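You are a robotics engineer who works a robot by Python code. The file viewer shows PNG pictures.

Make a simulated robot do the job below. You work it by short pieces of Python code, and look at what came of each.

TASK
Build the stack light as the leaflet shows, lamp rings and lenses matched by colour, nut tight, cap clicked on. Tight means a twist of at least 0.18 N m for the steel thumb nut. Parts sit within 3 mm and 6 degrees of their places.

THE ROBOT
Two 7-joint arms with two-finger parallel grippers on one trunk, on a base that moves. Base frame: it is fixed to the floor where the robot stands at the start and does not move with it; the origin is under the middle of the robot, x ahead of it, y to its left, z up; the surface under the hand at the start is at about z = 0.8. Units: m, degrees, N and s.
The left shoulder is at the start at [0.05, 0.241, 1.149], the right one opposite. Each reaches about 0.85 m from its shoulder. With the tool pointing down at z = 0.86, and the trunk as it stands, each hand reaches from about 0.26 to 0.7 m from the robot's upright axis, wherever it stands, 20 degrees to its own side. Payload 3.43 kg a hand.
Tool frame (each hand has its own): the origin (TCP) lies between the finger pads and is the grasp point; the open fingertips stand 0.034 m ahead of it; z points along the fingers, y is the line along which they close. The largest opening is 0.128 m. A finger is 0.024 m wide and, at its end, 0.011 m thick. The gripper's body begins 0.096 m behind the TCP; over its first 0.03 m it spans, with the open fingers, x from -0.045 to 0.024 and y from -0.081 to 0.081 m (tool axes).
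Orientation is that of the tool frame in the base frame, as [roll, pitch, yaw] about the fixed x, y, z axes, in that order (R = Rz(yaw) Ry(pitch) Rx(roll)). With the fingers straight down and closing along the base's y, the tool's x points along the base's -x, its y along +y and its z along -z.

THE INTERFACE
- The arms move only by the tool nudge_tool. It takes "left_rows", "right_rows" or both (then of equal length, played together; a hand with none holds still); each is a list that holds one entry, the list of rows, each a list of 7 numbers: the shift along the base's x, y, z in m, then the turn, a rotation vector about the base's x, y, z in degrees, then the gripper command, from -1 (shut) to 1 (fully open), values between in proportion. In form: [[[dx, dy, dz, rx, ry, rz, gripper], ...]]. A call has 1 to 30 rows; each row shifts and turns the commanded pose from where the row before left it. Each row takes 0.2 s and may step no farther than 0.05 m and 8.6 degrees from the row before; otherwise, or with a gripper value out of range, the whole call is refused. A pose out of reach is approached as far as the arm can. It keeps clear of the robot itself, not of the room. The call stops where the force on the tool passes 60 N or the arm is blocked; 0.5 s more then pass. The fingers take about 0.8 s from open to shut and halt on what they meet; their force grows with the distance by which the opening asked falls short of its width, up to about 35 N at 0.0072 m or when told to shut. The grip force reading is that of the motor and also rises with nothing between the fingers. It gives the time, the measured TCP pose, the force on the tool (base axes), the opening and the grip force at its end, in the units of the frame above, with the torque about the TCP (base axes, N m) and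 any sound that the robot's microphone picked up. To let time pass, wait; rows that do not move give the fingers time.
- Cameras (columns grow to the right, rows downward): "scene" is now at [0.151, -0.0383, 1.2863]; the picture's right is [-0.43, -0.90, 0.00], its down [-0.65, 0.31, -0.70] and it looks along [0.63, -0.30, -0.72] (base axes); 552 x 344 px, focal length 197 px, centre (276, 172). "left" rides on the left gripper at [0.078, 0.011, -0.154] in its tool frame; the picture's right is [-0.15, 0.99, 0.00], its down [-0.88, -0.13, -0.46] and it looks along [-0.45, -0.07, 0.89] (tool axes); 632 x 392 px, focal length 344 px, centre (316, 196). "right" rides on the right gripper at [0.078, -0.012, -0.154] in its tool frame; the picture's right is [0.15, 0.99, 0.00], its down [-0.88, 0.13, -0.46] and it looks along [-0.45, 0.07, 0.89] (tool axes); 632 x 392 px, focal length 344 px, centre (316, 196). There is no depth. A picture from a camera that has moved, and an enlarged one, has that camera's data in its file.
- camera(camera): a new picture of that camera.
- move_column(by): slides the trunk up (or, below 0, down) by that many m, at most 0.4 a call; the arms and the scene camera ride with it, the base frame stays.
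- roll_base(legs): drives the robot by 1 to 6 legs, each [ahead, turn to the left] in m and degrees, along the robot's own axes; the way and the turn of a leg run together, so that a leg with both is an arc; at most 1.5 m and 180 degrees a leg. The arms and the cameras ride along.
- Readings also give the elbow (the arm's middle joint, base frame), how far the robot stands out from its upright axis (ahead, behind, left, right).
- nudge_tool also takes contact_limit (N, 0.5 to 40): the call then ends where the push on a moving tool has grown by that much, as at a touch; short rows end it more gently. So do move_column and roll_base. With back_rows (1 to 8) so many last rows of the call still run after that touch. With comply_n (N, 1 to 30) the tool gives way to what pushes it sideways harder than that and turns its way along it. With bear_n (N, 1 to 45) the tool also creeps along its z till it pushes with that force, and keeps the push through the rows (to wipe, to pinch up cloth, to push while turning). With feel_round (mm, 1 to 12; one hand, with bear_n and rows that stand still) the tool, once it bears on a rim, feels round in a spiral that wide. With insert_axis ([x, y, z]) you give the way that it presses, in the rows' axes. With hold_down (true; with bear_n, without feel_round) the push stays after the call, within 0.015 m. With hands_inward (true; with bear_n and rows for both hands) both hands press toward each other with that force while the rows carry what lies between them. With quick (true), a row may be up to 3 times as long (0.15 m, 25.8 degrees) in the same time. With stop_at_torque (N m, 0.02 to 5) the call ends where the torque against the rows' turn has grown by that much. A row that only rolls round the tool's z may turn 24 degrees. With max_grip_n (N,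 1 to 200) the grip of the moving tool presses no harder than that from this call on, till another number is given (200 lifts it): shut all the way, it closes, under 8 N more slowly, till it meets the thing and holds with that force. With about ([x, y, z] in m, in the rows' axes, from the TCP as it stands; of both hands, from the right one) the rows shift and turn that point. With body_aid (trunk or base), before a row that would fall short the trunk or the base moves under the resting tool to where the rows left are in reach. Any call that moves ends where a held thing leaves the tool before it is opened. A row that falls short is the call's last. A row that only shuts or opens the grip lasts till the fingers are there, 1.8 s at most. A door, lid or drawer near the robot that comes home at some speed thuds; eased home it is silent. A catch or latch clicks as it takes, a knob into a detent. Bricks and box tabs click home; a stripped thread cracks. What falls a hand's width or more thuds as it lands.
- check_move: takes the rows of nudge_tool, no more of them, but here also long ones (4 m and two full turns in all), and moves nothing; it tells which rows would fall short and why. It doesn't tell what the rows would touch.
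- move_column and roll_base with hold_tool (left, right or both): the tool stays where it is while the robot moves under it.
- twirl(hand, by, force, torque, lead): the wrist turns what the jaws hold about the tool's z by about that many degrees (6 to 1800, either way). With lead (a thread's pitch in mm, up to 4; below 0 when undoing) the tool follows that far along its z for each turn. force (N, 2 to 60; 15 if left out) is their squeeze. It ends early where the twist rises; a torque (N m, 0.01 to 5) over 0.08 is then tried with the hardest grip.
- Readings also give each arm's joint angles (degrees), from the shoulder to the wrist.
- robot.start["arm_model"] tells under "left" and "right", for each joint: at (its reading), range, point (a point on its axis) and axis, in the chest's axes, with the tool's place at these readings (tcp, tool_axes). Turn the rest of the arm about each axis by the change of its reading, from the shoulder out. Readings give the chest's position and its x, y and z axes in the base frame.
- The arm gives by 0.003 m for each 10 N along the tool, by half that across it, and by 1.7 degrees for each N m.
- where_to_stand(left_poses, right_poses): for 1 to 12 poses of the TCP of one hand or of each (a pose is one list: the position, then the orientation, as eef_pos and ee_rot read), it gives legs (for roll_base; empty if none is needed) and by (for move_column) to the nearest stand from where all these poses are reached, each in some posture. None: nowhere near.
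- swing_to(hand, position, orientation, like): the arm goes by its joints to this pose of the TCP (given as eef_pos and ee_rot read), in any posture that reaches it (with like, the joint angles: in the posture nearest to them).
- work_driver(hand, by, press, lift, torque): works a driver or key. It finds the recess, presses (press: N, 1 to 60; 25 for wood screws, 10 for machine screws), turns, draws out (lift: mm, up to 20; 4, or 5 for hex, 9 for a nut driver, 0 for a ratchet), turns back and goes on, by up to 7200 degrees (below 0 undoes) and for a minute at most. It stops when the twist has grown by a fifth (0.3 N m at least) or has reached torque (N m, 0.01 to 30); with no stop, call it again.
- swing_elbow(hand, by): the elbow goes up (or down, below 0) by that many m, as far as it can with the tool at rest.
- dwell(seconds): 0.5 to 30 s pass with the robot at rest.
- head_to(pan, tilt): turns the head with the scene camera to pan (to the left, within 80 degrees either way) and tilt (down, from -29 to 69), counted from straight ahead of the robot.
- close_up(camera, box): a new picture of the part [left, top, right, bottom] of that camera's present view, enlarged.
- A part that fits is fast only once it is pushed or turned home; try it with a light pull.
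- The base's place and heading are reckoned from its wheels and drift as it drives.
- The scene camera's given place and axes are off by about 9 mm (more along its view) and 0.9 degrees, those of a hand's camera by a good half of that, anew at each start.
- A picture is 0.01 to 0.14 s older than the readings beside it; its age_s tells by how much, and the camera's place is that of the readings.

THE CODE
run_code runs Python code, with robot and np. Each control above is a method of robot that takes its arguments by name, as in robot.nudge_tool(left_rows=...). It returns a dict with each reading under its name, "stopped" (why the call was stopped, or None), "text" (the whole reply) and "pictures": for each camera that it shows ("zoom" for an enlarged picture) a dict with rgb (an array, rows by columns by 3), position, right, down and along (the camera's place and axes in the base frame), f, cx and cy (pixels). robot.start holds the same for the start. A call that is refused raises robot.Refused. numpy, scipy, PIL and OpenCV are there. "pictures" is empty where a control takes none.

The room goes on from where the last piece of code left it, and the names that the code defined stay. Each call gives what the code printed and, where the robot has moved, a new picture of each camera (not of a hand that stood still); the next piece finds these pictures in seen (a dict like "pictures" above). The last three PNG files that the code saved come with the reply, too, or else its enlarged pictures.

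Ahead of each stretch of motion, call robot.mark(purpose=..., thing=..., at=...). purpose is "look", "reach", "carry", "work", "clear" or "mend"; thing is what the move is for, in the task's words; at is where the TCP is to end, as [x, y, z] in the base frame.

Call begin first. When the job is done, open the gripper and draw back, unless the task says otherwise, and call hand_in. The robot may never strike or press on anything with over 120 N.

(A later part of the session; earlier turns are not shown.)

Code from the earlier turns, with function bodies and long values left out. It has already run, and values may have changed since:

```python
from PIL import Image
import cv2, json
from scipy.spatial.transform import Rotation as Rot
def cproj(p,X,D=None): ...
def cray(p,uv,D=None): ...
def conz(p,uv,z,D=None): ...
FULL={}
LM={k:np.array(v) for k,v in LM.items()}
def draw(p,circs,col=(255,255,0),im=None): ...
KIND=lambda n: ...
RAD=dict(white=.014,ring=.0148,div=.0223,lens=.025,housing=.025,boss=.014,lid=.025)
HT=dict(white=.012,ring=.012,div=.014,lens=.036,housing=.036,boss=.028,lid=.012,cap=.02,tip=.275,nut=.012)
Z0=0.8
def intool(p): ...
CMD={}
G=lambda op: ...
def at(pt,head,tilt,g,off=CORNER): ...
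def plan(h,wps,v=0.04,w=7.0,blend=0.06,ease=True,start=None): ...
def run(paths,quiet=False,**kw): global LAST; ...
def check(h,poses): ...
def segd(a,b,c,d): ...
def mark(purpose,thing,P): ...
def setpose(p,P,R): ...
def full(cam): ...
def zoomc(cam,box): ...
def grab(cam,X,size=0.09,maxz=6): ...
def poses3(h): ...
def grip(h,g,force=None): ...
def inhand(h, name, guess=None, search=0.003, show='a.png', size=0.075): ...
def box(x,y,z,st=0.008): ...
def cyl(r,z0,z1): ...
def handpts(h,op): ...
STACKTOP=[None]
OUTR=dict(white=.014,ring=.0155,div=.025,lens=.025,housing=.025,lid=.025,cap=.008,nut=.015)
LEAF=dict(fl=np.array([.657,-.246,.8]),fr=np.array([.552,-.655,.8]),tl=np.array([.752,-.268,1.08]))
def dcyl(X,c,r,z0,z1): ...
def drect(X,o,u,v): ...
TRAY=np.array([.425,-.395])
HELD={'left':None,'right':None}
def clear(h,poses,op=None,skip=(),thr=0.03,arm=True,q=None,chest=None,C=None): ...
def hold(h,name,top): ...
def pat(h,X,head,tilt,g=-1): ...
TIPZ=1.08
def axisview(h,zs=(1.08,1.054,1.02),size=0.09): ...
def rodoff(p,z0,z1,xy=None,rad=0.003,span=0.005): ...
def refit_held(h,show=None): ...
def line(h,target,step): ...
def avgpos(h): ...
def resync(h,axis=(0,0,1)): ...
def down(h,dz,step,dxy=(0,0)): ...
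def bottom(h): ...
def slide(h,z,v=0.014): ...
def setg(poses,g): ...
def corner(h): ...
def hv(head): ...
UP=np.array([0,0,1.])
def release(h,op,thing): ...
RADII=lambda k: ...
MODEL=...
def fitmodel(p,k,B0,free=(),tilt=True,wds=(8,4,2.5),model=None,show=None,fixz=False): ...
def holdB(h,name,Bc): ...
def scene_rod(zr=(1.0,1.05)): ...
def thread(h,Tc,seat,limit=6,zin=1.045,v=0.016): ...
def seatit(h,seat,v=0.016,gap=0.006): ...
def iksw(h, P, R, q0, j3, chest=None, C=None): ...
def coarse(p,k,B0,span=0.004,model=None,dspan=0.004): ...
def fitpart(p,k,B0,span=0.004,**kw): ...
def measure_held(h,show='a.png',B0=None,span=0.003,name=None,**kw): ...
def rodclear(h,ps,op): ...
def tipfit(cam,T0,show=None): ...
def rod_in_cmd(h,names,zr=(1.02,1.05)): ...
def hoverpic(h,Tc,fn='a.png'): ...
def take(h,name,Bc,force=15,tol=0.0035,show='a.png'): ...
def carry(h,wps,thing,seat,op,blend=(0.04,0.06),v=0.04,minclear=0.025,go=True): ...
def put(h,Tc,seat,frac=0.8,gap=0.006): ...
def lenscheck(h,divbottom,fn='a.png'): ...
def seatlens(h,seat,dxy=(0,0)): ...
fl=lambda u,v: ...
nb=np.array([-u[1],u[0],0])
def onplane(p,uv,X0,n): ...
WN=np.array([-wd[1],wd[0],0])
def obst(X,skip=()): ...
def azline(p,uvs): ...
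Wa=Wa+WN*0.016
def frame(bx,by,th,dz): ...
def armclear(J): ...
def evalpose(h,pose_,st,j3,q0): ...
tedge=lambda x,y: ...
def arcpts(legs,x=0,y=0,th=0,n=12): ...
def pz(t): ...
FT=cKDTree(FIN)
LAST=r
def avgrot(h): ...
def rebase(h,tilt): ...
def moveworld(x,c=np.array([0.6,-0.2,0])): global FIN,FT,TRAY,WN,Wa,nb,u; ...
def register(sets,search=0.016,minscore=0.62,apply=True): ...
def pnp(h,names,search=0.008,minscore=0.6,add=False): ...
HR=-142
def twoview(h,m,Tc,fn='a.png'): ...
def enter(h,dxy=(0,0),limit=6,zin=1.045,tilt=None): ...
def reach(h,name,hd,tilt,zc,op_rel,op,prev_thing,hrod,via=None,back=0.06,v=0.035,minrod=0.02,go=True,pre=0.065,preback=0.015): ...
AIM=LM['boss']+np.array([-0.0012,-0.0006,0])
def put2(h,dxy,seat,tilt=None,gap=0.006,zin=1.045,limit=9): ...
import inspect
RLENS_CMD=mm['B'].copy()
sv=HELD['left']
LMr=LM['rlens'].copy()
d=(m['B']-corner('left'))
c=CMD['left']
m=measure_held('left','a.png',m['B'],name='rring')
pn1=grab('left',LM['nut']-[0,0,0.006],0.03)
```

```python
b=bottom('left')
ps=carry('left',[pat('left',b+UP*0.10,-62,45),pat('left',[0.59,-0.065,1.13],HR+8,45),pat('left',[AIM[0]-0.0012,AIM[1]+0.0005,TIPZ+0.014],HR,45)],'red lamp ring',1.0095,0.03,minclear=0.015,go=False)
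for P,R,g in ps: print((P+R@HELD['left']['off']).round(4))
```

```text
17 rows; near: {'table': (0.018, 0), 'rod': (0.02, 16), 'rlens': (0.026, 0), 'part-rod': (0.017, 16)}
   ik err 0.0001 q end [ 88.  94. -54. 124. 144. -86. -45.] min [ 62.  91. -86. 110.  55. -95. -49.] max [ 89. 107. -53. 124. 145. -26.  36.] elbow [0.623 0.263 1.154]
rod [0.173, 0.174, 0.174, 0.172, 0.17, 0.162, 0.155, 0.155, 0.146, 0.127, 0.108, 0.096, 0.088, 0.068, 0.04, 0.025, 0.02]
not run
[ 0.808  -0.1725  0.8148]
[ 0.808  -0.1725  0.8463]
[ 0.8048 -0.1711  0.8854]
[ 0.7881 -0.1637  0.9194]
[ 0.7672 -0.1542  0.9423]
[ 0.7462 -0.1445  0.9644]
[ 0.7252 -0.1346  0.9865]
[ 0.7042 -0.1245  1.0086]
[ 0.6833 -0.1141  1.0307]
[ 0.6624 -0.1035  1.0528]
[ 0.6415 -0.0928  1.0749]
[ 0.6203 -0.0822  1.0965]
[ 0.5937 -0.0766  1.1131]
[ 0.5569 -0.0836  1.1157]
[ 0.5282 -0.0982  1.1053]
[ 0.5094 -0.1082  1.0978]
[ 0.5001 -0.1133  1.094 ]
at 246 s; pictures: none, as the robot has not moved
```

```python
ps=carry('left',[pat('left',b+UP*0.10,-62,45),pat('left',[0.59,-0.065,1.13],HR+8,45),pat('left',[AIM[0]-0.0008,AIM[1]+0.0003,TIPZ+0.014],HR,45)],'red lamp ring',1.0095,0.03,minclear=0.015)
m=measure_held('left','b.png'); holdB('left','rring',m['B']); Tc=rod_in_cmd('left',['wR'],zr=(1.03,1.05)); xy=twoview('left',m,Tc)
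```

```text
17 rows; near: {'table': (0.018, 0), 'rod': (0.02, 16), 'rlens': (0.026, 0), 'part-rod': (0.017, 16)}
   ik err 0.0001 q end [ 88.  94. -54. 124. 144. -86. -45.] min [ 62.  91. -86. 110.  55. -95. -49.] max [ 89. 107. -53. 124. 145. -26.  36.] elbow [0.624 0.262 1.154]
rod [0.173, 0.174, 0.174, 0.172, 0.17, 0.162, 0.155, 0.155, 0.146, 0.127, 0.108, 0.096, 0.088, 0.068, 0.04, 0.025, 0.02]
t 249.3 stopped: None
left joints allow a turn about the tool's z of: [120.0, -240.0]
left pos [ 0.5149 -0.1037  1.1306] -cmd mm [2.2 0.3 1. ] rot [ 0. -0. -0.] F [0.0, 0.3, 0.0] M [0.0, 0.0, 0.01] open 0.0293 gf 13.0
   q [85.3, 93.3, -51.6, 123.1, 144.6, -87.0, -44.9] elbow [0.6236, 0.2621, 1.1534] chest [0.1471, -0.0194, 1.1397]
part at [ 0.5004 -0.1135  1.0933] off mm [-0.11 -0.07 -0.73] tilt [0.19 0.25] inl 0.98 rms 0.23 []
used ['wR'] readings [ 0.02 -0.01 -0.05] [1.9 0.3 0.9] true-cmd: rot [-0.01 -0.03 -0.  ] mm [2.05 0.16 0.89]
rod side offset -0.6 score 0.89 tip-nominal mm [-2.43  0.34 -0.88] PART-TIP mm [ 0.32 -0.71 14.15]
scene fit: part-tip [ 2.02  0.1  12.29] tilt [0.33 0.01] inl 0.83 rod 0.12 0.91 => PART-TIP two views [1.36 0.03]
at 249 s; pictures: scene, left, b.png, a.png
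```

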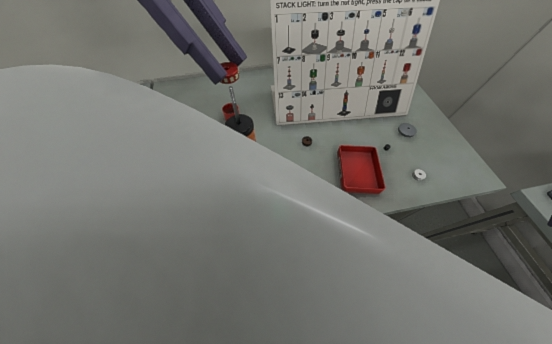

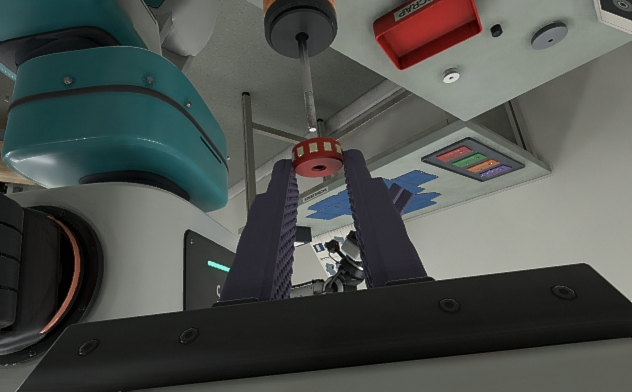

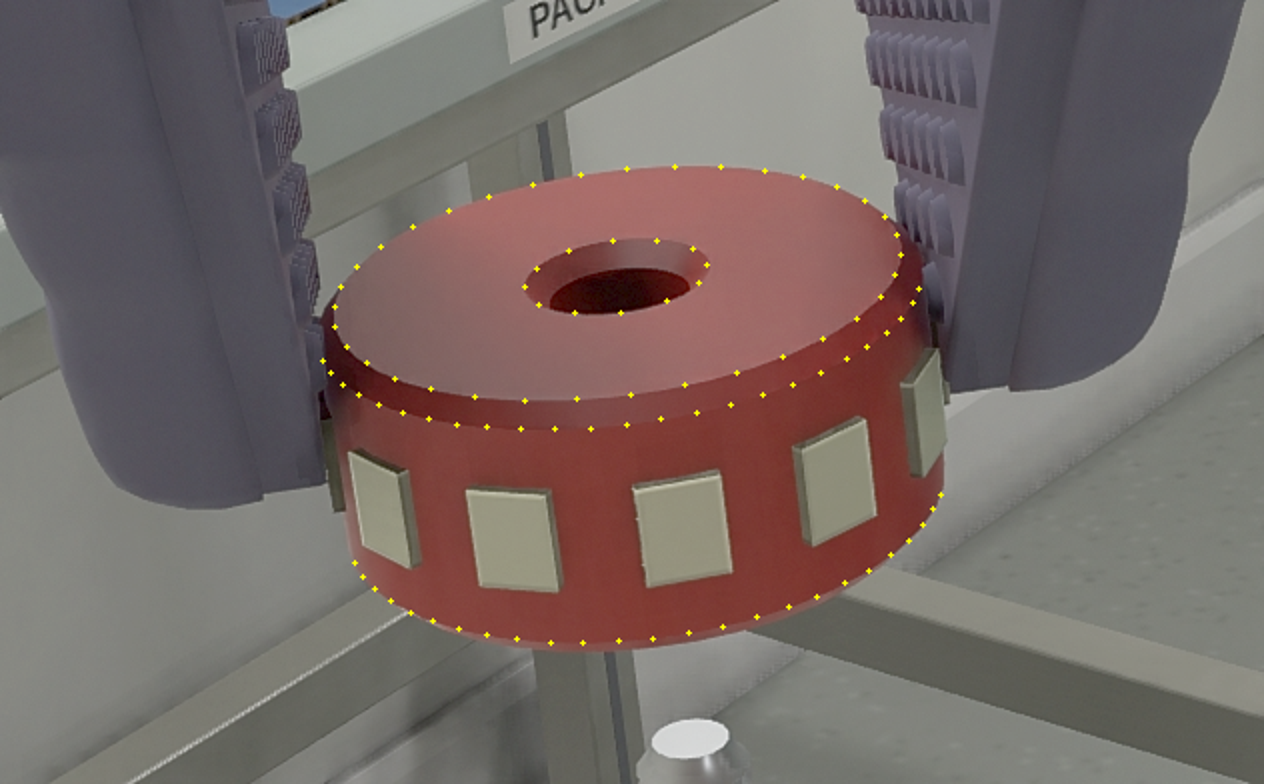

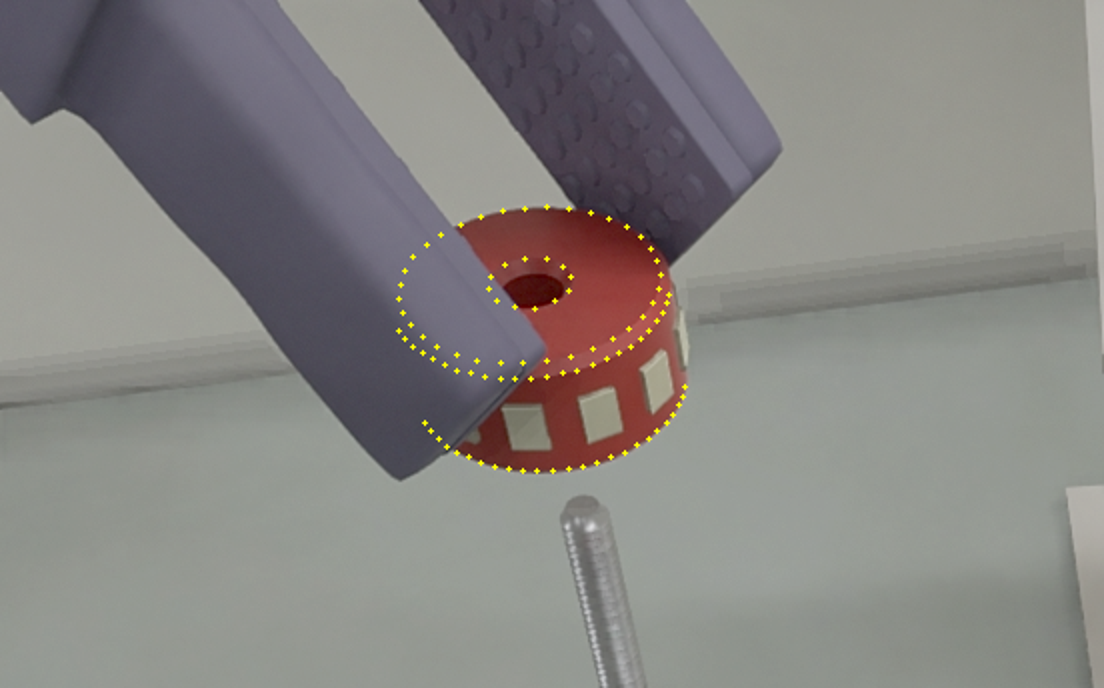

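```python
r=put2('left',-xy*0.9,1.0095); print(r)
```

```text
in: F [0.0, 0.9, -0.9] pos-cmd [1.5 0.1 0.1]
part at [ 0.4992 -0.1135  1.0458] off mm [0.05 0.02 0.02] tilt [0.18 0.25] inl 0.89 rms 0.22 []
slid: [0.6, -0.5, 0.2]
t 255.1 stopped: stopped in row 6 (left hand): the force on the tool changed by as much as was asked; the commanded pose now lies on the row's line, as far along as the tool got
left joints allow a turn about the tool's z of: [110.0, -260.0] | stopped in row 6 (left hand): the force on the tool changed by as much as was asked; the commanded pose now lies on the row's line, as far along as the tool got
left pos [ 0.5131 -0.1043  1.0463] -cmd mm [ 1.6 -0.3  4.5] rot [-0. -0. -0.] F [-0.5, 0.7, 0.1] M [-0.01, 0.03, 0.0] open 0.0293 gf 12.3
   q [80.1, 100.9, -64.9, 130.2, 139.2, -75.4, -58.3] elbow [0.6018, 0.2905, 1.1561] chest [0.1468, -0.0199, 1.1379]
resync by [ 1.3 -0.6  3.1]
bottom [ 0.4992 -0.1135  1.0086] seat expected 1.0095
part at [ 0.4995 -0.1133  1.0087] off mm [0.34 0.24 0.18] tilt [ 0.29 -0.04] inl 0.94 rms 0.23 []
seat error mm -0.76
True
at 255 s; pictures: scene, left, a.png
```

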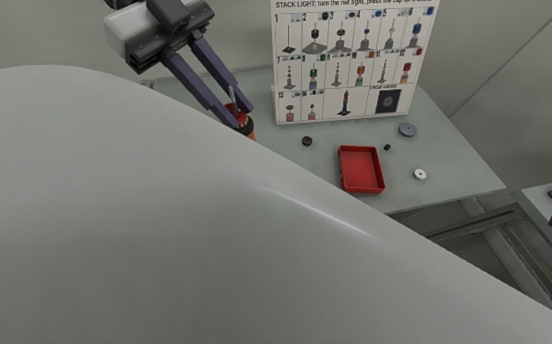

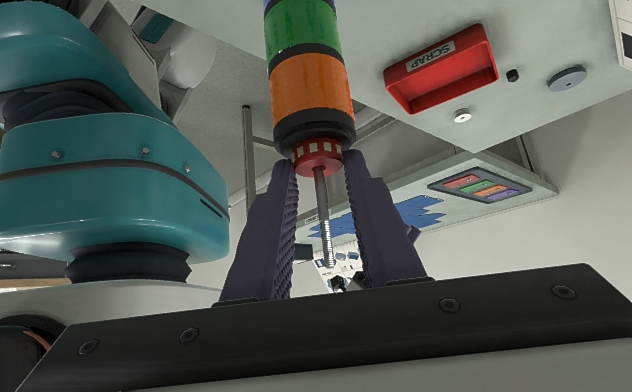

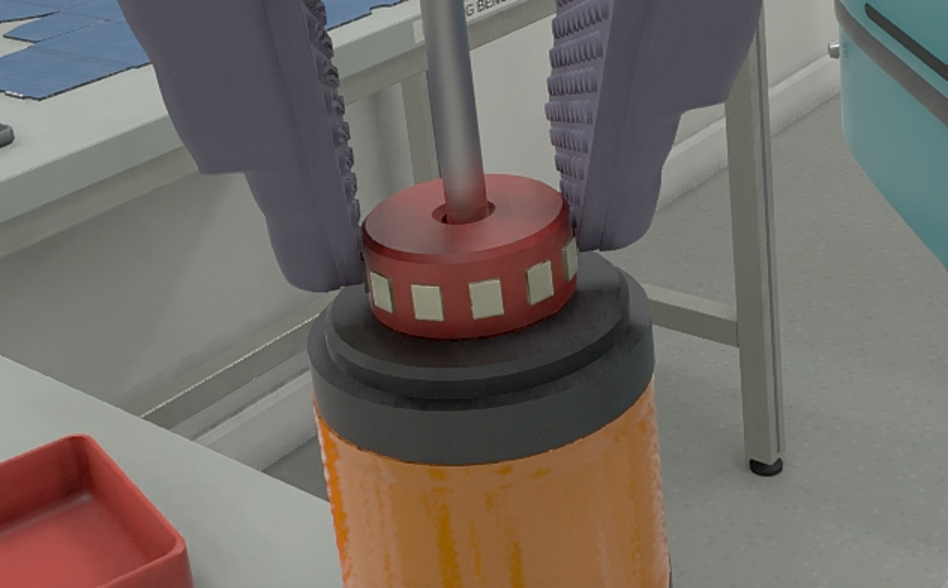

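```python
STACKTOP[0]=1.0225
def pose6(P,R): return [float(x) for x in P]+[float(x) for x in Rot.from_matrix(R).as_euler('xyz',degrees=True)]
print({k:LAST[k] for k in LAST if k.startswith('right') or k.startswith('chest') or k.startswith('base') or 'stands' in k or 'column' in k})
print(LAST['text'])
bx,by=LM['boss'][:2]
for h in ('right','left'):
  for hd,tl in ((0,0),(45,0),(-45,0),(90,0),(180,0),(30,20),(45,30),(60,45),(30,45)):
    poses=[pose6(*at([bx,by,z],hd,tl,0,off=np.array([0,0,.034]))[:2]) for z in (1.095,1.03)]
    r=robot.where_to_stand(**{h+'_poses':poses}); print(h,hd,tl,r['text'][:200])
```

```text
{'right_eef_pos': [0.1583, -0.5497, 0.9823], 'right_ee_rot': [179.9, 45.4, 157.4], 'right_force': [0.1, 0.5, -0.3], 'right_moment': [0.0, 0.0, 0.01], 'right_opening': 0.0503, 'right_gripper_force': 0.1, 'right_joint angles': [53.6, 96.6, -53.7, 131.8, -91.6, 42.2, -173.4], 'right_elbow': [-0.2756, -0.374, 1.1596], 'stands out': [0.483, 0.28, 0.613, 0.615], 'chest position': [0.1468, -0.0199, 1.1379], 'chest axes': [[0.5822, -0.813, 0.0], [0.813, 0.5822, 0.0], [0.0, 0.0, 1.0]]}
t: 255.1
left_eef_pos: [0.5131, -0.1043, 1.0463]
left_ee_rot: [180.0, 45.0, 38.0]
left_force: [-0.5, 0.7, 0.1]
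left_moment: [-0.01, 0.03, 0.0]
left_opening: 0.0293
left_gripper_force: 12.3
left_joint angles: [80.1, 100.9, -64.9, 130.2, 139.2, -75.4, -58.3]
left_elbow: [0.6018, 0.2905, 1.1561]
right_eef_pos: [0.1583, -0.5497, 0.9823]
right_ee_rot: [179.9, 45.4, 157.4]
right_force: [0.1, 0.5, -0.3]
right_moment: [0.0, 0.0, 0.01]
right_opening: 0.0503
right_gripper_force: 0.1
right_joint angles: [53.6, 96.6, -53.7, 131.8, -91.6, 42.2, -173.4]
right_elbow: [-0.2756, -0.374, 1.1596]
left joints allow a turn about the tool's z of: [110.0, -260.0]
trunk travel left (down, up): [-0.31, 0.091]
robot x, y, heading: [0.1493, -0.0209, -54.5]
stands out: [0.483, 0.28, 0.613, 0.615]
chest position: [0.1468, -0.0199, 1.1379]
chest axes: [[0.5822, -0.813, 0.0], [0.813, 0.5822, 0.0], [0.0, 0.0, 1.0]]
head pan, tilt: [35.1, 60.1]
stopped in row 6 (left hand): the force on the tool changed by as much as was asked; the commanded pose now lies on the row's line, as far along as the tool got
right 0 0 legs: [[0.0, 30.0]]
by: 0.0
right 45 0 legs: [[0.0, 30.0]]
by: 0.0
right -45 0 legs: [[0.0, 30.0]]
by: 0.0
right 90 0 legs: [[0.0, 30.0]]
by: 0.0
right 180 0 legs: [[0.0, 30.0]]
by: 0.0
right 30 20 legs: []
by: 0.0
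right 45 30 legs: []
by: 0.0
right 60 45 legs: []
by: 0.0
right 30 45 legs: []
by: 0.0
left 0 0 legs: []
by: 0.0
left 45 0 legs: []
by: 0.0
left -45 0 legs: []
by: 0.0
left 90 0 legs: []
by: 0.0
left 180 0 legs: []
by: 0.0
left 30 20 legs: []
by: 0.0
left 45 30 legs: []
by: 0.0
left 60 45 legs: []
by: 0.0
left 30 45 legs: []
by: 0.0
at 255 s; pictures: scene
```

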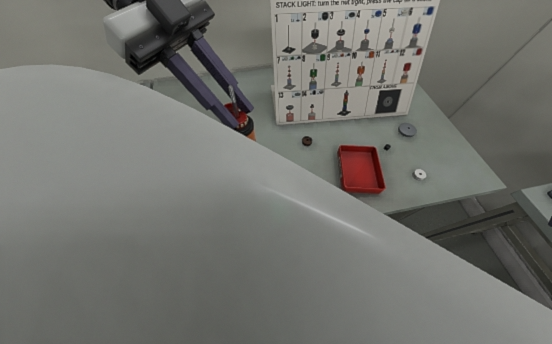

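```python
print(LEAF, TRAY, nb)
sv=HELD['left']; HELD['left']=None
N=LM['nut']; c=corner('left')
def nutpath(hd,tl,zc=0.004,pre=0.045,zpre=0.02):
    w=[at(c-hv(HR)*0.06+UP*0.005,HR,45,-1),at(np.r_[N[:2],Z0+0.075]-hv(hd)*0.19,hd,tl,-1),at(np.r_[N[:2],Z0+zpre]-hv(hd)*pre,hd,tl,-1)]
    ps=setg(plan('left',w,blend=[0.025,0.07],v=0.035),G(0.05))
    ps=ps[:6]+setg(ps[6:],G(0.042))
    p2=plan('left',[at(np.r_[N[:2],Z0+zc],hd,tl,G(0.042))],v=0.015,start=ps[-1])
    return ps,p2
for hd,tl in ((-78,48),(-82,45),(-82,48),(-82,52),(-86,48),(-86,52)):
    ps,p2=nutpath(hd,tl); print(hd,tl); clear('left',ps+p2,thr=0.04); check('left',ps+p2)
HELD['left']=sv
```

```text
{'fl': array([ 0.658 , -0.2386,  0.8024]), 'fr': array([ 0.5592, -0.6491,  0.8024]), 'tl': array([ 0.8029, -0.2735,  1.0614])} [ 0.4292 -0.3906] [ 0.9722 -0.234   0.    ]
Traceback (most recent call last):
  File "code119", line 11, in <module>
    ps,p2=nutpath(hd,tl); print(hd,tl); clear('left',ps+p2,thr=0.04); check('left',ps+p2)
          ~~~~~~~^^^^^^^
  File "code119", line 8, in nutpath
    p2=plan('left',[at(np.r_[N[:2],Z0+zc],hd,tl,G(0.042))],v=0.015,start=ps[-1])
  File "code13", line 19, in plan
    c=start or CMD[h]; pts=[(c['P'],c['R'],c['g'])]+list(wps)
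                             ~^^^^^
TypeError: tuple indices must be integers or slices, not str
at 255 s; pictures: none, as the robot has not moved
```

```python
def st(p): return dict(P=p[0],R=p[1],g=p[2])
HELD['left']=None
def nutpath(hd,tl,zc=0.004,pre=0.045,zpre=0.02):
    w=[at(c-hv(HR)*0.06+UP*0.005,HR,45,-1),at(np.r_[N[:2],Z0+0.075]-hv(hd)*0.19,hd,tl,-1),at(np.r_[N[:2],Z0+zpre]-hv(hd)*pre,hd,tl,-1)]
    ps=setg(plan('left',w,blend=[0.025,0.07],v=0.035),G(0.05))
    ps=ps[:6]+setg(ps[6:],G(0.042))
    p2=plan('left',[at(np.r_[N[:2],Z0+zc],hd,tl,G(0.042))],v=0.015,start=st(ps[-1]))
    return ps,p2
for hd,tl in ((-78,48),(-82,45),(-82,48),(-82,52),(-86,48),(-86,52)):
    ps,p2=nutpath(hd,tl); print(hd,tl); clear('left',ps+p2,thr=0.04); check('left',ps+p2)
HELD['left']=sv
```

```text
-78 48
24 rows; near: {'table': (0.004, 23), 'rod': (0.02, 0), 'leaflet': (0.013, 15), 'wall': (0.021, 23), 'fin': (0.009, 23), 'foot': (0.03, 16), 'stack': (-0.001, 0), 'nut': (0.008, 23), 'arm-leaflet': (0.01, 23)}
   ik err 0.0001 q end [ 69.  44. -77.  47. 107. -35. -37.] min [ 68.  44. -80.  47. 102. -81. -68.] max [ 80. 106. -65. 129. 141. -33. -24.] elbow [0.664 0.014 1.057]
24 rows: every row is in reach
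-82 45
24 rows; near: {'table': (0.004, 23), 'rod': (0.02, 0), 'leaflet': (0.019, 23), 'wall': (0.013, 23), 'fin': (0.016, 23), 'foot': (0.032, 16), 'stack': (-0.001, 0), 'nut': (0.007, 23), 'arm-leaflet': (0.011, 23)}
   ik err 0.0001 q end [ 71.  40. -77.  39. 111. -43. -45.] min [ 70.  40. -79.  39. 108. -81. -68.] max [ 80. 105. -65. 129. 141. -40. -34.] elbow [ 0.66  -0.008  1.061]
24 rows: every row is in reach
-82 48
24 rows; near: {'table': (0.004, 23), 'rod': (0.02, 0), 'leaflet': (0.024, 16), 'wall': (0.015, 23), 'fin': (0.016, 23), 'foot': (0.032, 16), 'stack': (-0.001, 0), 'nut': (0.007, 23), 'arm-leaflet': (0.02, 23)}
   ik err 0.0001 q end [ 70.  42. -78.  42. 116. -39. -48.] min [ 69.  42. -81.  42. 113. -81. -68.] max [ 80. 105. -65. 129. 141. -36. -38.] elbow [0.662 0.004 1.059]
24 rows: every row is in reach
-82 52
24 rows; near: {'table': (0.004, 23), 'rod': (0.02, 0), 'leaflet': (0.028, 16), 'wall': (0.017, 23), 'fin': (0.018, 23), 'foot': (0.032, 16), 'stack': (-0.001, 0), 'nut': (0.007, 23), 'arm-leaflet': (0.032, 23)}
   ik err 0.0001 q end [ 69.  44. -80.  44. 124. -34. -54.] min [ 69.  44. -83.  44. 121. -81. -68.] max [ 80. 106. -65. 129. 141. -31. -45.] elbow [0.665 0.016 1.056]
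24 rows: every row is in reach
-86 48
25 rows; near: {'table': (0.004, 24), 'rod': (0.02, 0), 'leaflet': (0.034, 17), 'wall': (0.009, 24), 'fin': (0.023, 24), 'foot': (0.034, 16), 'stack': (-0.001, 0), 'nut': (0.007, 24), 'arm-leaflet': (0.029, 24)}
   ik err 0.0001 q end [ 71.  39. -78.  34. 122. -44. -58.] min [ 70.  39. -80.  34. 120. -82. -68.] max [ 80. 105. -65. 129. 141. -41. -49.] elbow [ 0.658 -0.011  1.06 ]
25 rows: every row is in reach
-86 52
25 rows; near: {'table': (0.004, 24), 'rod': (0.02, 0), 'leaflet': (0.039, 18), 'wall': (0.011, 24), 'fin': (0.024, 24), 'foot': (0.034, 22), 'stack': (-0.001, 0), 'nut': (0.007, 24)}
   ik err 0.0001 q end [ 70.  41. -80.  37. 131. -40. -64.] min [ 69.  41. -83.  37. 129. -82. -69.] max [ 80. 106. -65. 129. 141. -36. -56.] elbow [0.661 0.001 1.056]
25 rows: every row is in reach
at 255 s; pictures: scene
```

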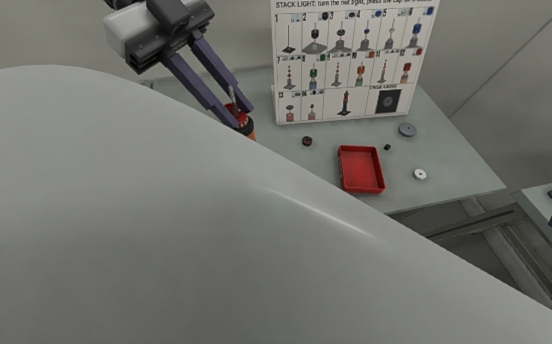

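```python
HELD['left']=None
ps,p2=nutpath(-82,52,pre=0.07,zpre=0.022); clear('left',ps,thr=0.05); print(min(rodclear('left',ps,0.05)))
release('left',0.05,'red lamp ring'); mark('reach','steel thumb nut',p2[-1][0]); r=run({'left':ps})
full('left'); p=FULL['left']
t=np.linspace(0,1,12)[:,None]
pts=np.vstack([LEAF['fl']+(LEAF['tl']-LEAF['fl'])*t, FT.data[::max(1,len(FT.data)//150)], Wa+np.array([WN[1],-WN[0],0])*(0.3+0.6*t), cyl(0.013,0.004,0.013)[::6]+np.r_[N[:2],Z0]])
im=np.clip((p['rgb']/255.)**0.7*255,0,255).astype(np.uint8); im=cv2.resize(im,None,fx=2,fy=2,interpolation=cv2.INTER_CUBIC)
for u,v in cproj(p,pts)*2:
    if abs(u)<5000 and abs(v)<5000: cv2.circle(im,(int(u),int(v)),1,(255,0,0),-1)
Image.fromarray(im[::-1,::-1]).save('a.png')
pn=grab('left',np.r_[N[:2],Z0+0.006],0.025); Image.fromarray(draw(pn,[])[::-1,::-1]).resize((1264,784)).save('b.png')
```

```text
18 rows; near: {'table': (0.022, 17), 'rod': (0.02, 0), 'leaflet': (0.034, 17), 'wall': (0.037, 17), 'fin': (0.034, 17), 'foot': (0.026, 17), 'stack': (-0.001, 0)}
   ik err 0.0 q end [ 69.  60. -83.  65. 122. -30. -47.] min [ 69.  60. -83.  65. 122. -81. -68.] max [ 80. 106. -65. 129. 141. -30. -46.] elbow [0.676 0.1   1.077]
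0.02
t 255.8 stopped: None
left_mean force: [-0.12, -0.08, 0.29] | right_mean force: [0.11, 0.3, 0.2] | left joints allow a turn about the tool's z of: [110.0, -260.0]
left pos [ 0.5131 -0.1043  1.0463] -cmd mm [ 1.6 -0.3  1.4] rot [-0. -0. -0.] F [0.3, 0.4, 0.6] M [-0.03, -0.03, -0.05] open 0.0502 gf 0.0
   q [80.1, 100.9, -64.9, 130.2, 139.2, -75.4, -58.3] elbow [0.6018, 0.2905, 1.1561] chest [0.1468, -0.0199, 1.138]
t 259.9 stopped: None
left joints allow a turn about the tool's z of: [130.0, -240.0]
left pos [ 0.8683 -0.3233  0.8513] -cmd mm [ 1.7 -0.7 -0.7] rot [ 0.02 -0.12 -0.14] F [0.4, 0.3, -0.5] M [-0.01, 0.02, -0.01] open 0.0423 gf 0.1
   q [68.4, 59.9, -82.8, 64.6, 122.3, -30.6, -47.9] elbow [0.6789, 0.0987, 1.075] chest [0.1467, -0.0203, 1.1375]
at 260 s; pictures: scene, left, a.png, b.png
```

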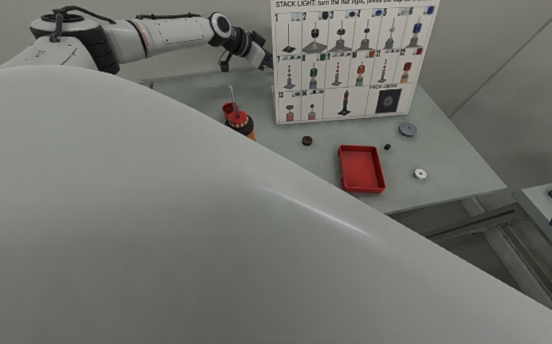

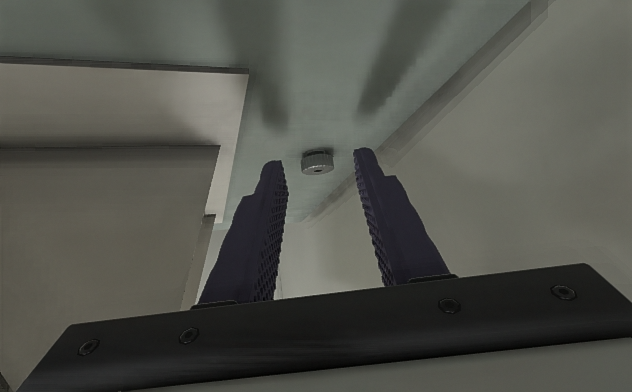

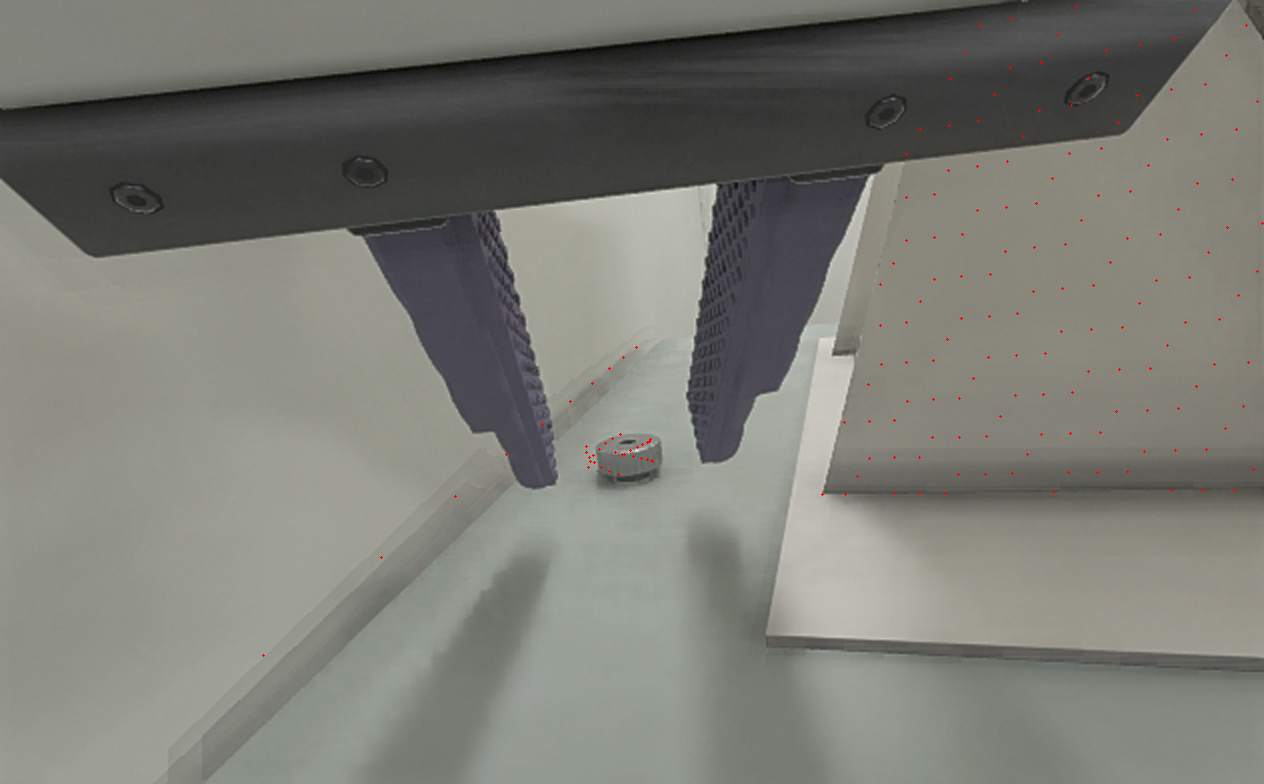

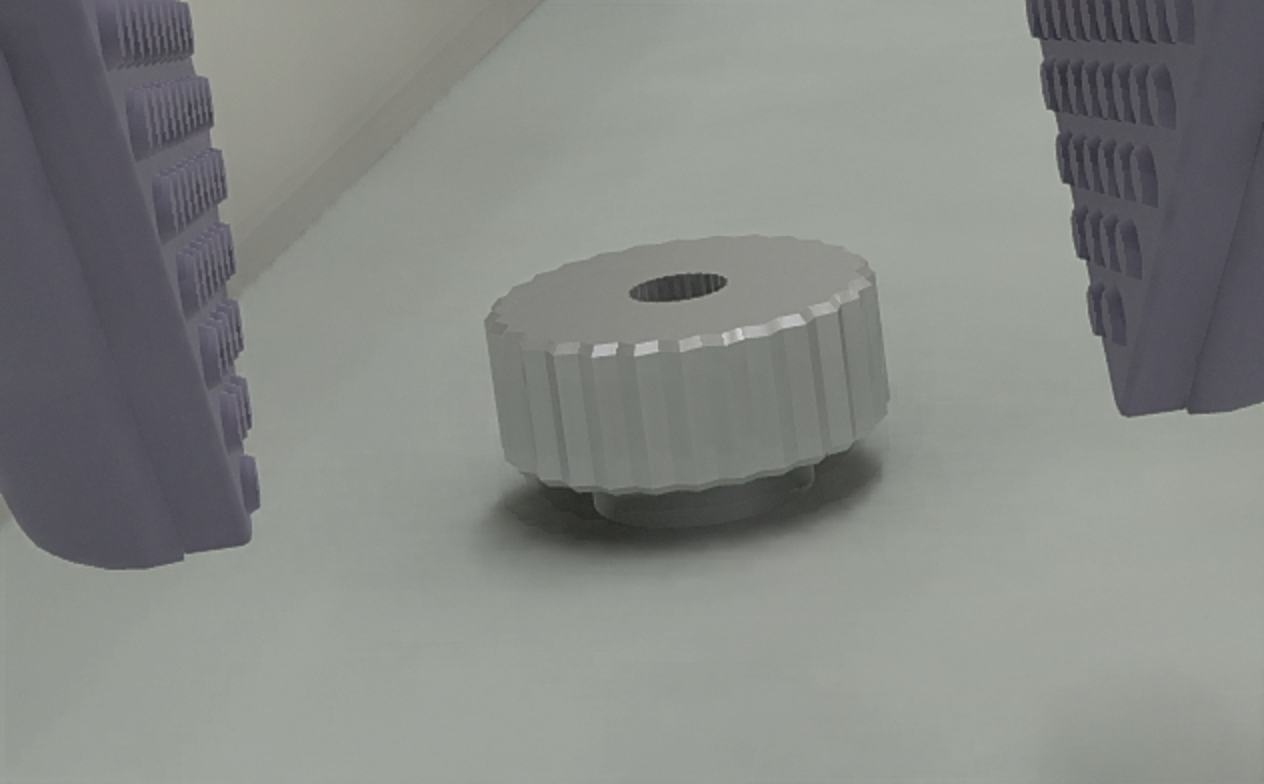

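```python
MODEL['nut']=[[0.0124,0.014,'all'],[0.0032,0.014,'all'],[0.0126,0.004,'near'],[0.0074,0.0002,'near']]
HT['nut']=0.014
# first guess by hand from the zoom (flipped picture, shown at 2x)
def unflip(u,v): return (632-u/2,392-v/2)
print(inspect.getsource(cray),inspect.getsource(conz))
X0=conz(pn,unflip(678,287),Z0+0.014) if len(inspect.signature(conz).parameters)==3 else None
print(X0)
```

```text
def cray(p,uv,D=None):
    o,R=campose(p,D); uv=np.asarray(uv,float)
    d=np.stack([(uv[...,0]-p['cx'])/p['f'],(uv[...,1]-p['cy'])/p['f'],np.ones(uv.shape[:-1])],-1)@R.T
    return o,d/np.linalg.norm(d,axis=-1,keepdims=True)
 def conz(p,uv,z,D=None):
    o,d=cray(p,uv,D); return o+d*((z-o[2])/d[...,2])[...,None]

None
at 260 s; pictures: none, as the robot has not moved
```

```python
X0=conz(pn,unflip(678,287),Z0+0.014); print(X0)
mn=fitmodel(pn,'nut',np.r_[X0[:2],Z0],free=[(0,0),(1,0),(2,0),(2,1),(3,0)],tilt=False,wds=(8,5,3),show='a.png')
print(mn['B'],mn['free']*1000,mn['inl'],mn['rms'])
mn2=fitmodel(pn,'nut',np.r_[X0[:2],Z0],free=[(0,0),(0,1),(1,1),(1,0),(2,0),(2,1),(3,0)],tilt=False,wds=(8,5,3),show='b.png',fixz=True)
print(mn2['B'],mn2['free']*1000,mn2['inl'],mn2['rms'])
```

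```text
[ 0.8748 -0.4074  0.8136]
[ 0.8745 -0.4041  0.8005] [11.9466  3.1324 12.2885  4.2582  7.3272] 0.89 0.29
[ 0.8747 -0.4068  0.7996] [12.9177 13.7001 14.1323  3.168  12.4138  4.2982  7.4044] 0.82 0.27
at 260 s; pictures: a.png, b.png
```

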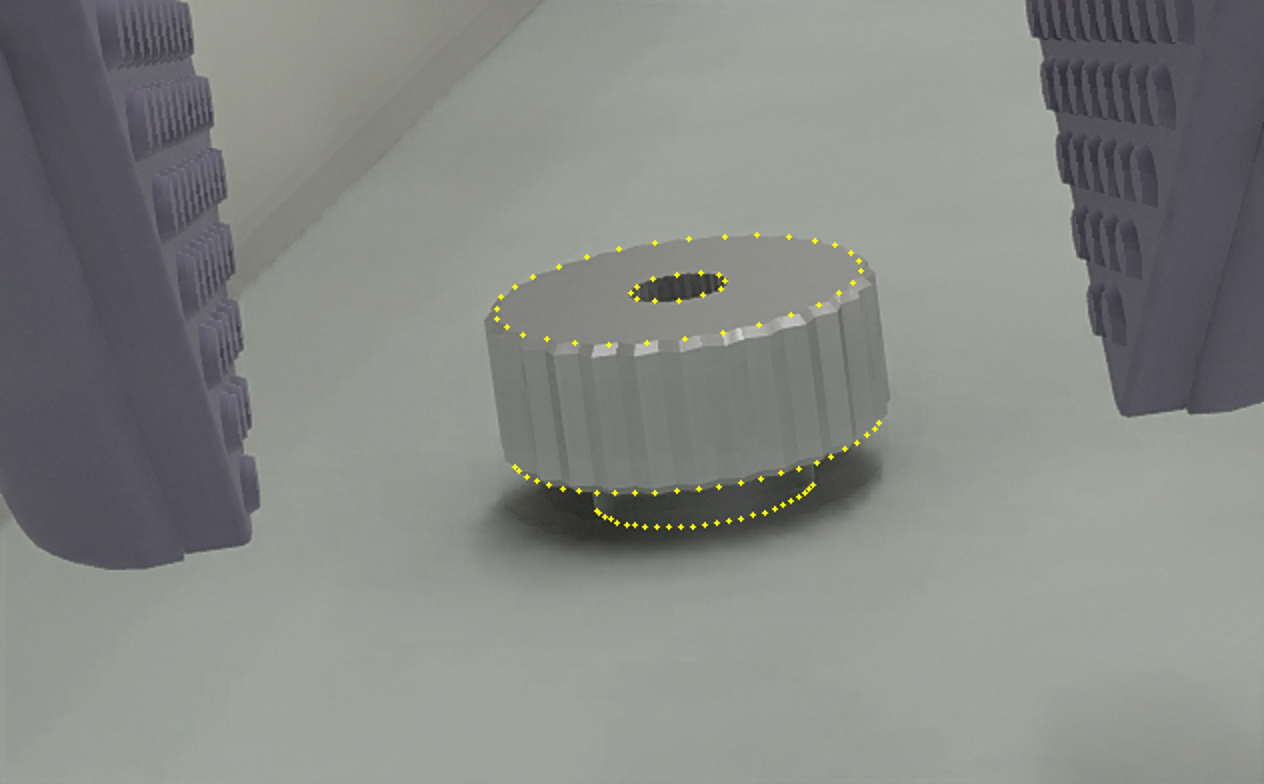

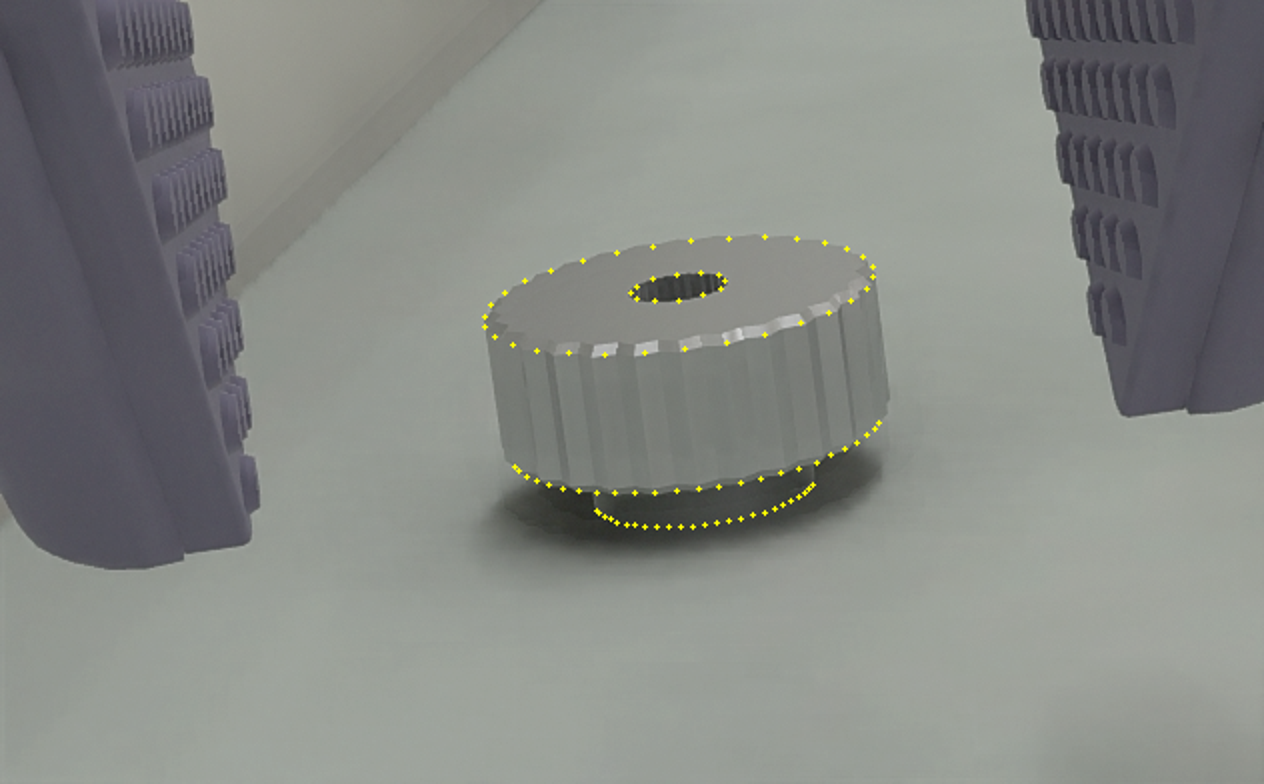

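```python
MODEL['nut']=[[0.0121,0.0141,'all'],[0.00317,0.0141,'all'],[0.0124,0.0043,'near'],[0.0074,0.0002,'near']]
LM['nut']=np.array([0.8746,-0.4062,Z0+0.014]); N=LM['nut']
for hd in (-82,-83.5,-85):
    p2=plan('left',[at(np.r_[N[:2],Z0+0.004],hd,52,G(0.042))],v=0.015); print(hd); clear('left',p2,thr=0.04)
p2=plan('left',[at(np.r_[N[:2],Z0+0.004],-83.5,52,G(0.042))],v=0.015); check('left',p2)
```

```text
-82
7 rows; near: {'table': (0.004, 6), 'leaflet': (0.03, 1), 'wall': (0.022, 6), 'fin': (0.018, 6), 'foot': (0.027, 0), 'nut': (0.007, 5), 'arm-leaflet': (0.032, 6)}
   ik err 0.0001 q end [ 69.  46. -81.  48. 123. -33. -52.] min [ 69.  46. -83.  48. 122. -33. -52.] max [ 69.  59. -81.  64. 123. -31. -47.] elbow [0.667 0.026 1.058]
-83.5
7 rows; near: {'table': (0.004, 6), 'leaflet': (0.031, 1), 'wall': (0.02, 6), 'fin': (0.02, 6), 'foot': (0.027, 0), 'nut': (0.007, 5), 'arm-leaflet': (0.036, 6)}
   ik err 0.0001 q end [ 69.  45. -80.  45. 125. -35. -55.] min [ 68.  45. -83.  45. 122. -35. -55.] max [ 69.  59. -80.  64. 125. -31. -48.] elbow [0.666 0.022 1.056]
-85
7 rows; near: {'table': (0.004, 6), 'leaflet': (0.032, 1), 'wall': (0.017, 6), 'fin': (0.023, 6), 'foot': (0.027, 0), 'nut': (0.007, 5)}
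   ik err 0.0001 q end [ 68.  44. -79.  43. 126. -37. -59.] min [ 68.  44. -83.  43. 122. -37. -59.] max [ 68.  59. -79.  64. 126. -31. -48.] elbow [0.665 0.017 1.054]
7 rows: every row is in reach
at 260 s; pictures: scene
```

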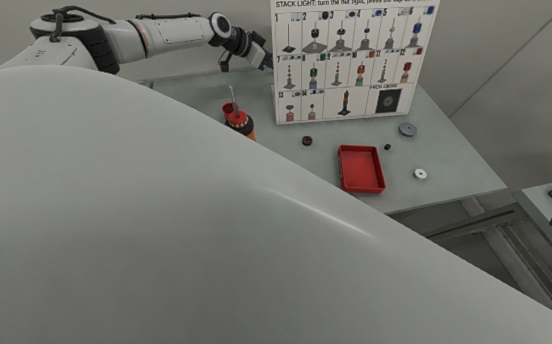

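```python
mark('reach','steel thumb nut',p2[-1][0]); r=run({'left':p2})
m=measure_held('left','a.png',np.r_[N[:2],Z0],name='nut'); print('corner-part',((corner('left')-m['B'])*1000).round(1))
```

```text
t 261.6 stopped: None
left joints allow a turn about the tool's z of: [120.0, -240.0]
left pos [ 0.8736 -0.3876  0.8339] -cmd mm [ 1.2 -0.7 -0.1] rot [-0.01  0.12  0.04] F [-0.1, -0.2, 0.2] M [0.03, 0.0, -0.02] open 0.0423 gf 0.0
   q [68.0, 44.7, -78.4, 45.0, 123.6, -35.5, -55.0] elbow [0.664, 0.0216, 1.0555] chest [0.1467, -0.0204, 1.1375]
part at [ 0.8753 -0.4063  0.7999] off mm [ 0.69 -0.14  0.26] tilt [ 0.16 -0.01] inl 0.84 rms 0.28 []
corner-part [-0.7  0.1  3.7]
at 262 s; pictures: scene, left, a.png
```

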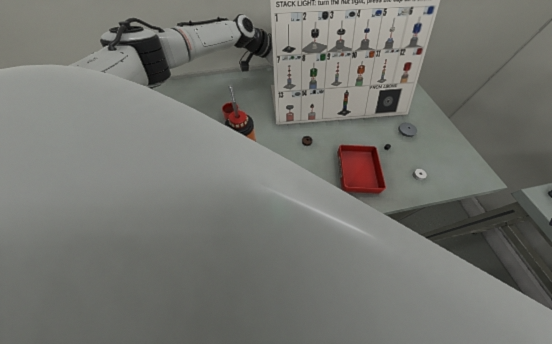

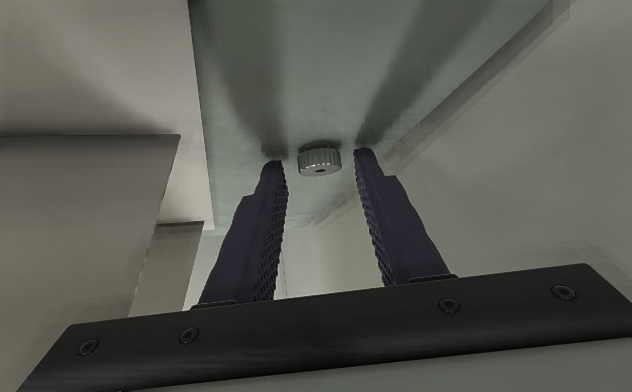

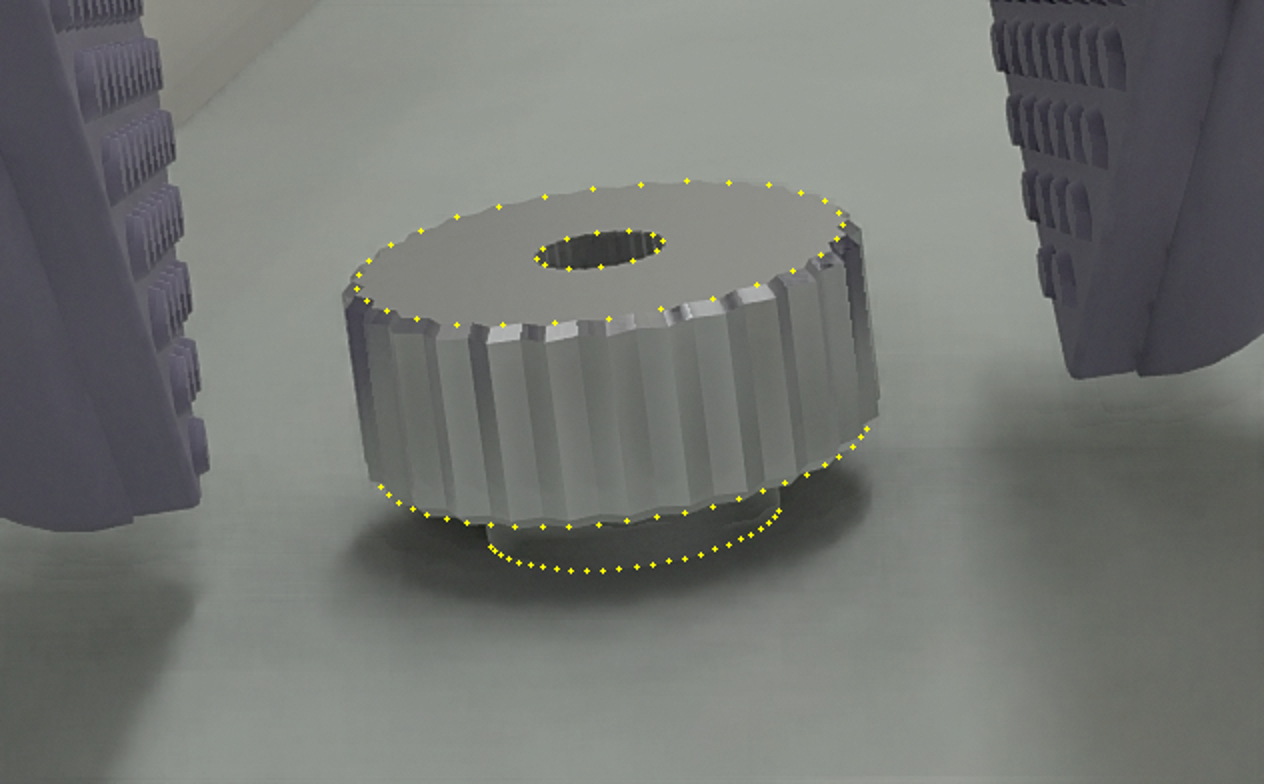

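```python
m=take('left','nut',m['B'],18)
print(HELD['left'])
```

```text
part at [ 0.8753 -0.4063  0.7999] off mm [-0.    0.02  0.27] tilt [ 0.15 -0.02] inl 0.85 rms 0.26 []
corner-part mm [-0.7  0.1  3.7]
t 263.0 stopped: None
left_mean force: [-0.14, 0.07, -0.18] | right_mean force: [0.07, -0.03, 0.1] | left joints allow a turn about the tool's z of: [120.0, -240.0]
left pos [ 0.8739 -0.3873  0.834 ] -cmd mm [ 1.5 -0.4 -0. ] rot [-0.01  0.06  0.12] F [0.6, 0.8, 0.3] M [0.04, -0.01, 0.02] open 0.025 gf 17.0
   q [68.0, 44.7, -78.4, 45.0, 123.6, -35.5, -55.0] elbow [0.664, 0.0216, 1.0555] chest [0.1467, -0.0203, 1.1375]
part at [ 0.8746 -0.4063  0.7999] off mm [-0.67 -0.01 -0.01] tilt [0.17 0.16] inl 0.86 rms 0.31 []
{'name': 'nut', 'off': array([ 0.0149, -0.    ,  0.0364]), 'top': array([ 0.0038, -0.    ,  0.0278])}
at 263 s; pictures: scene, left, a.png
```

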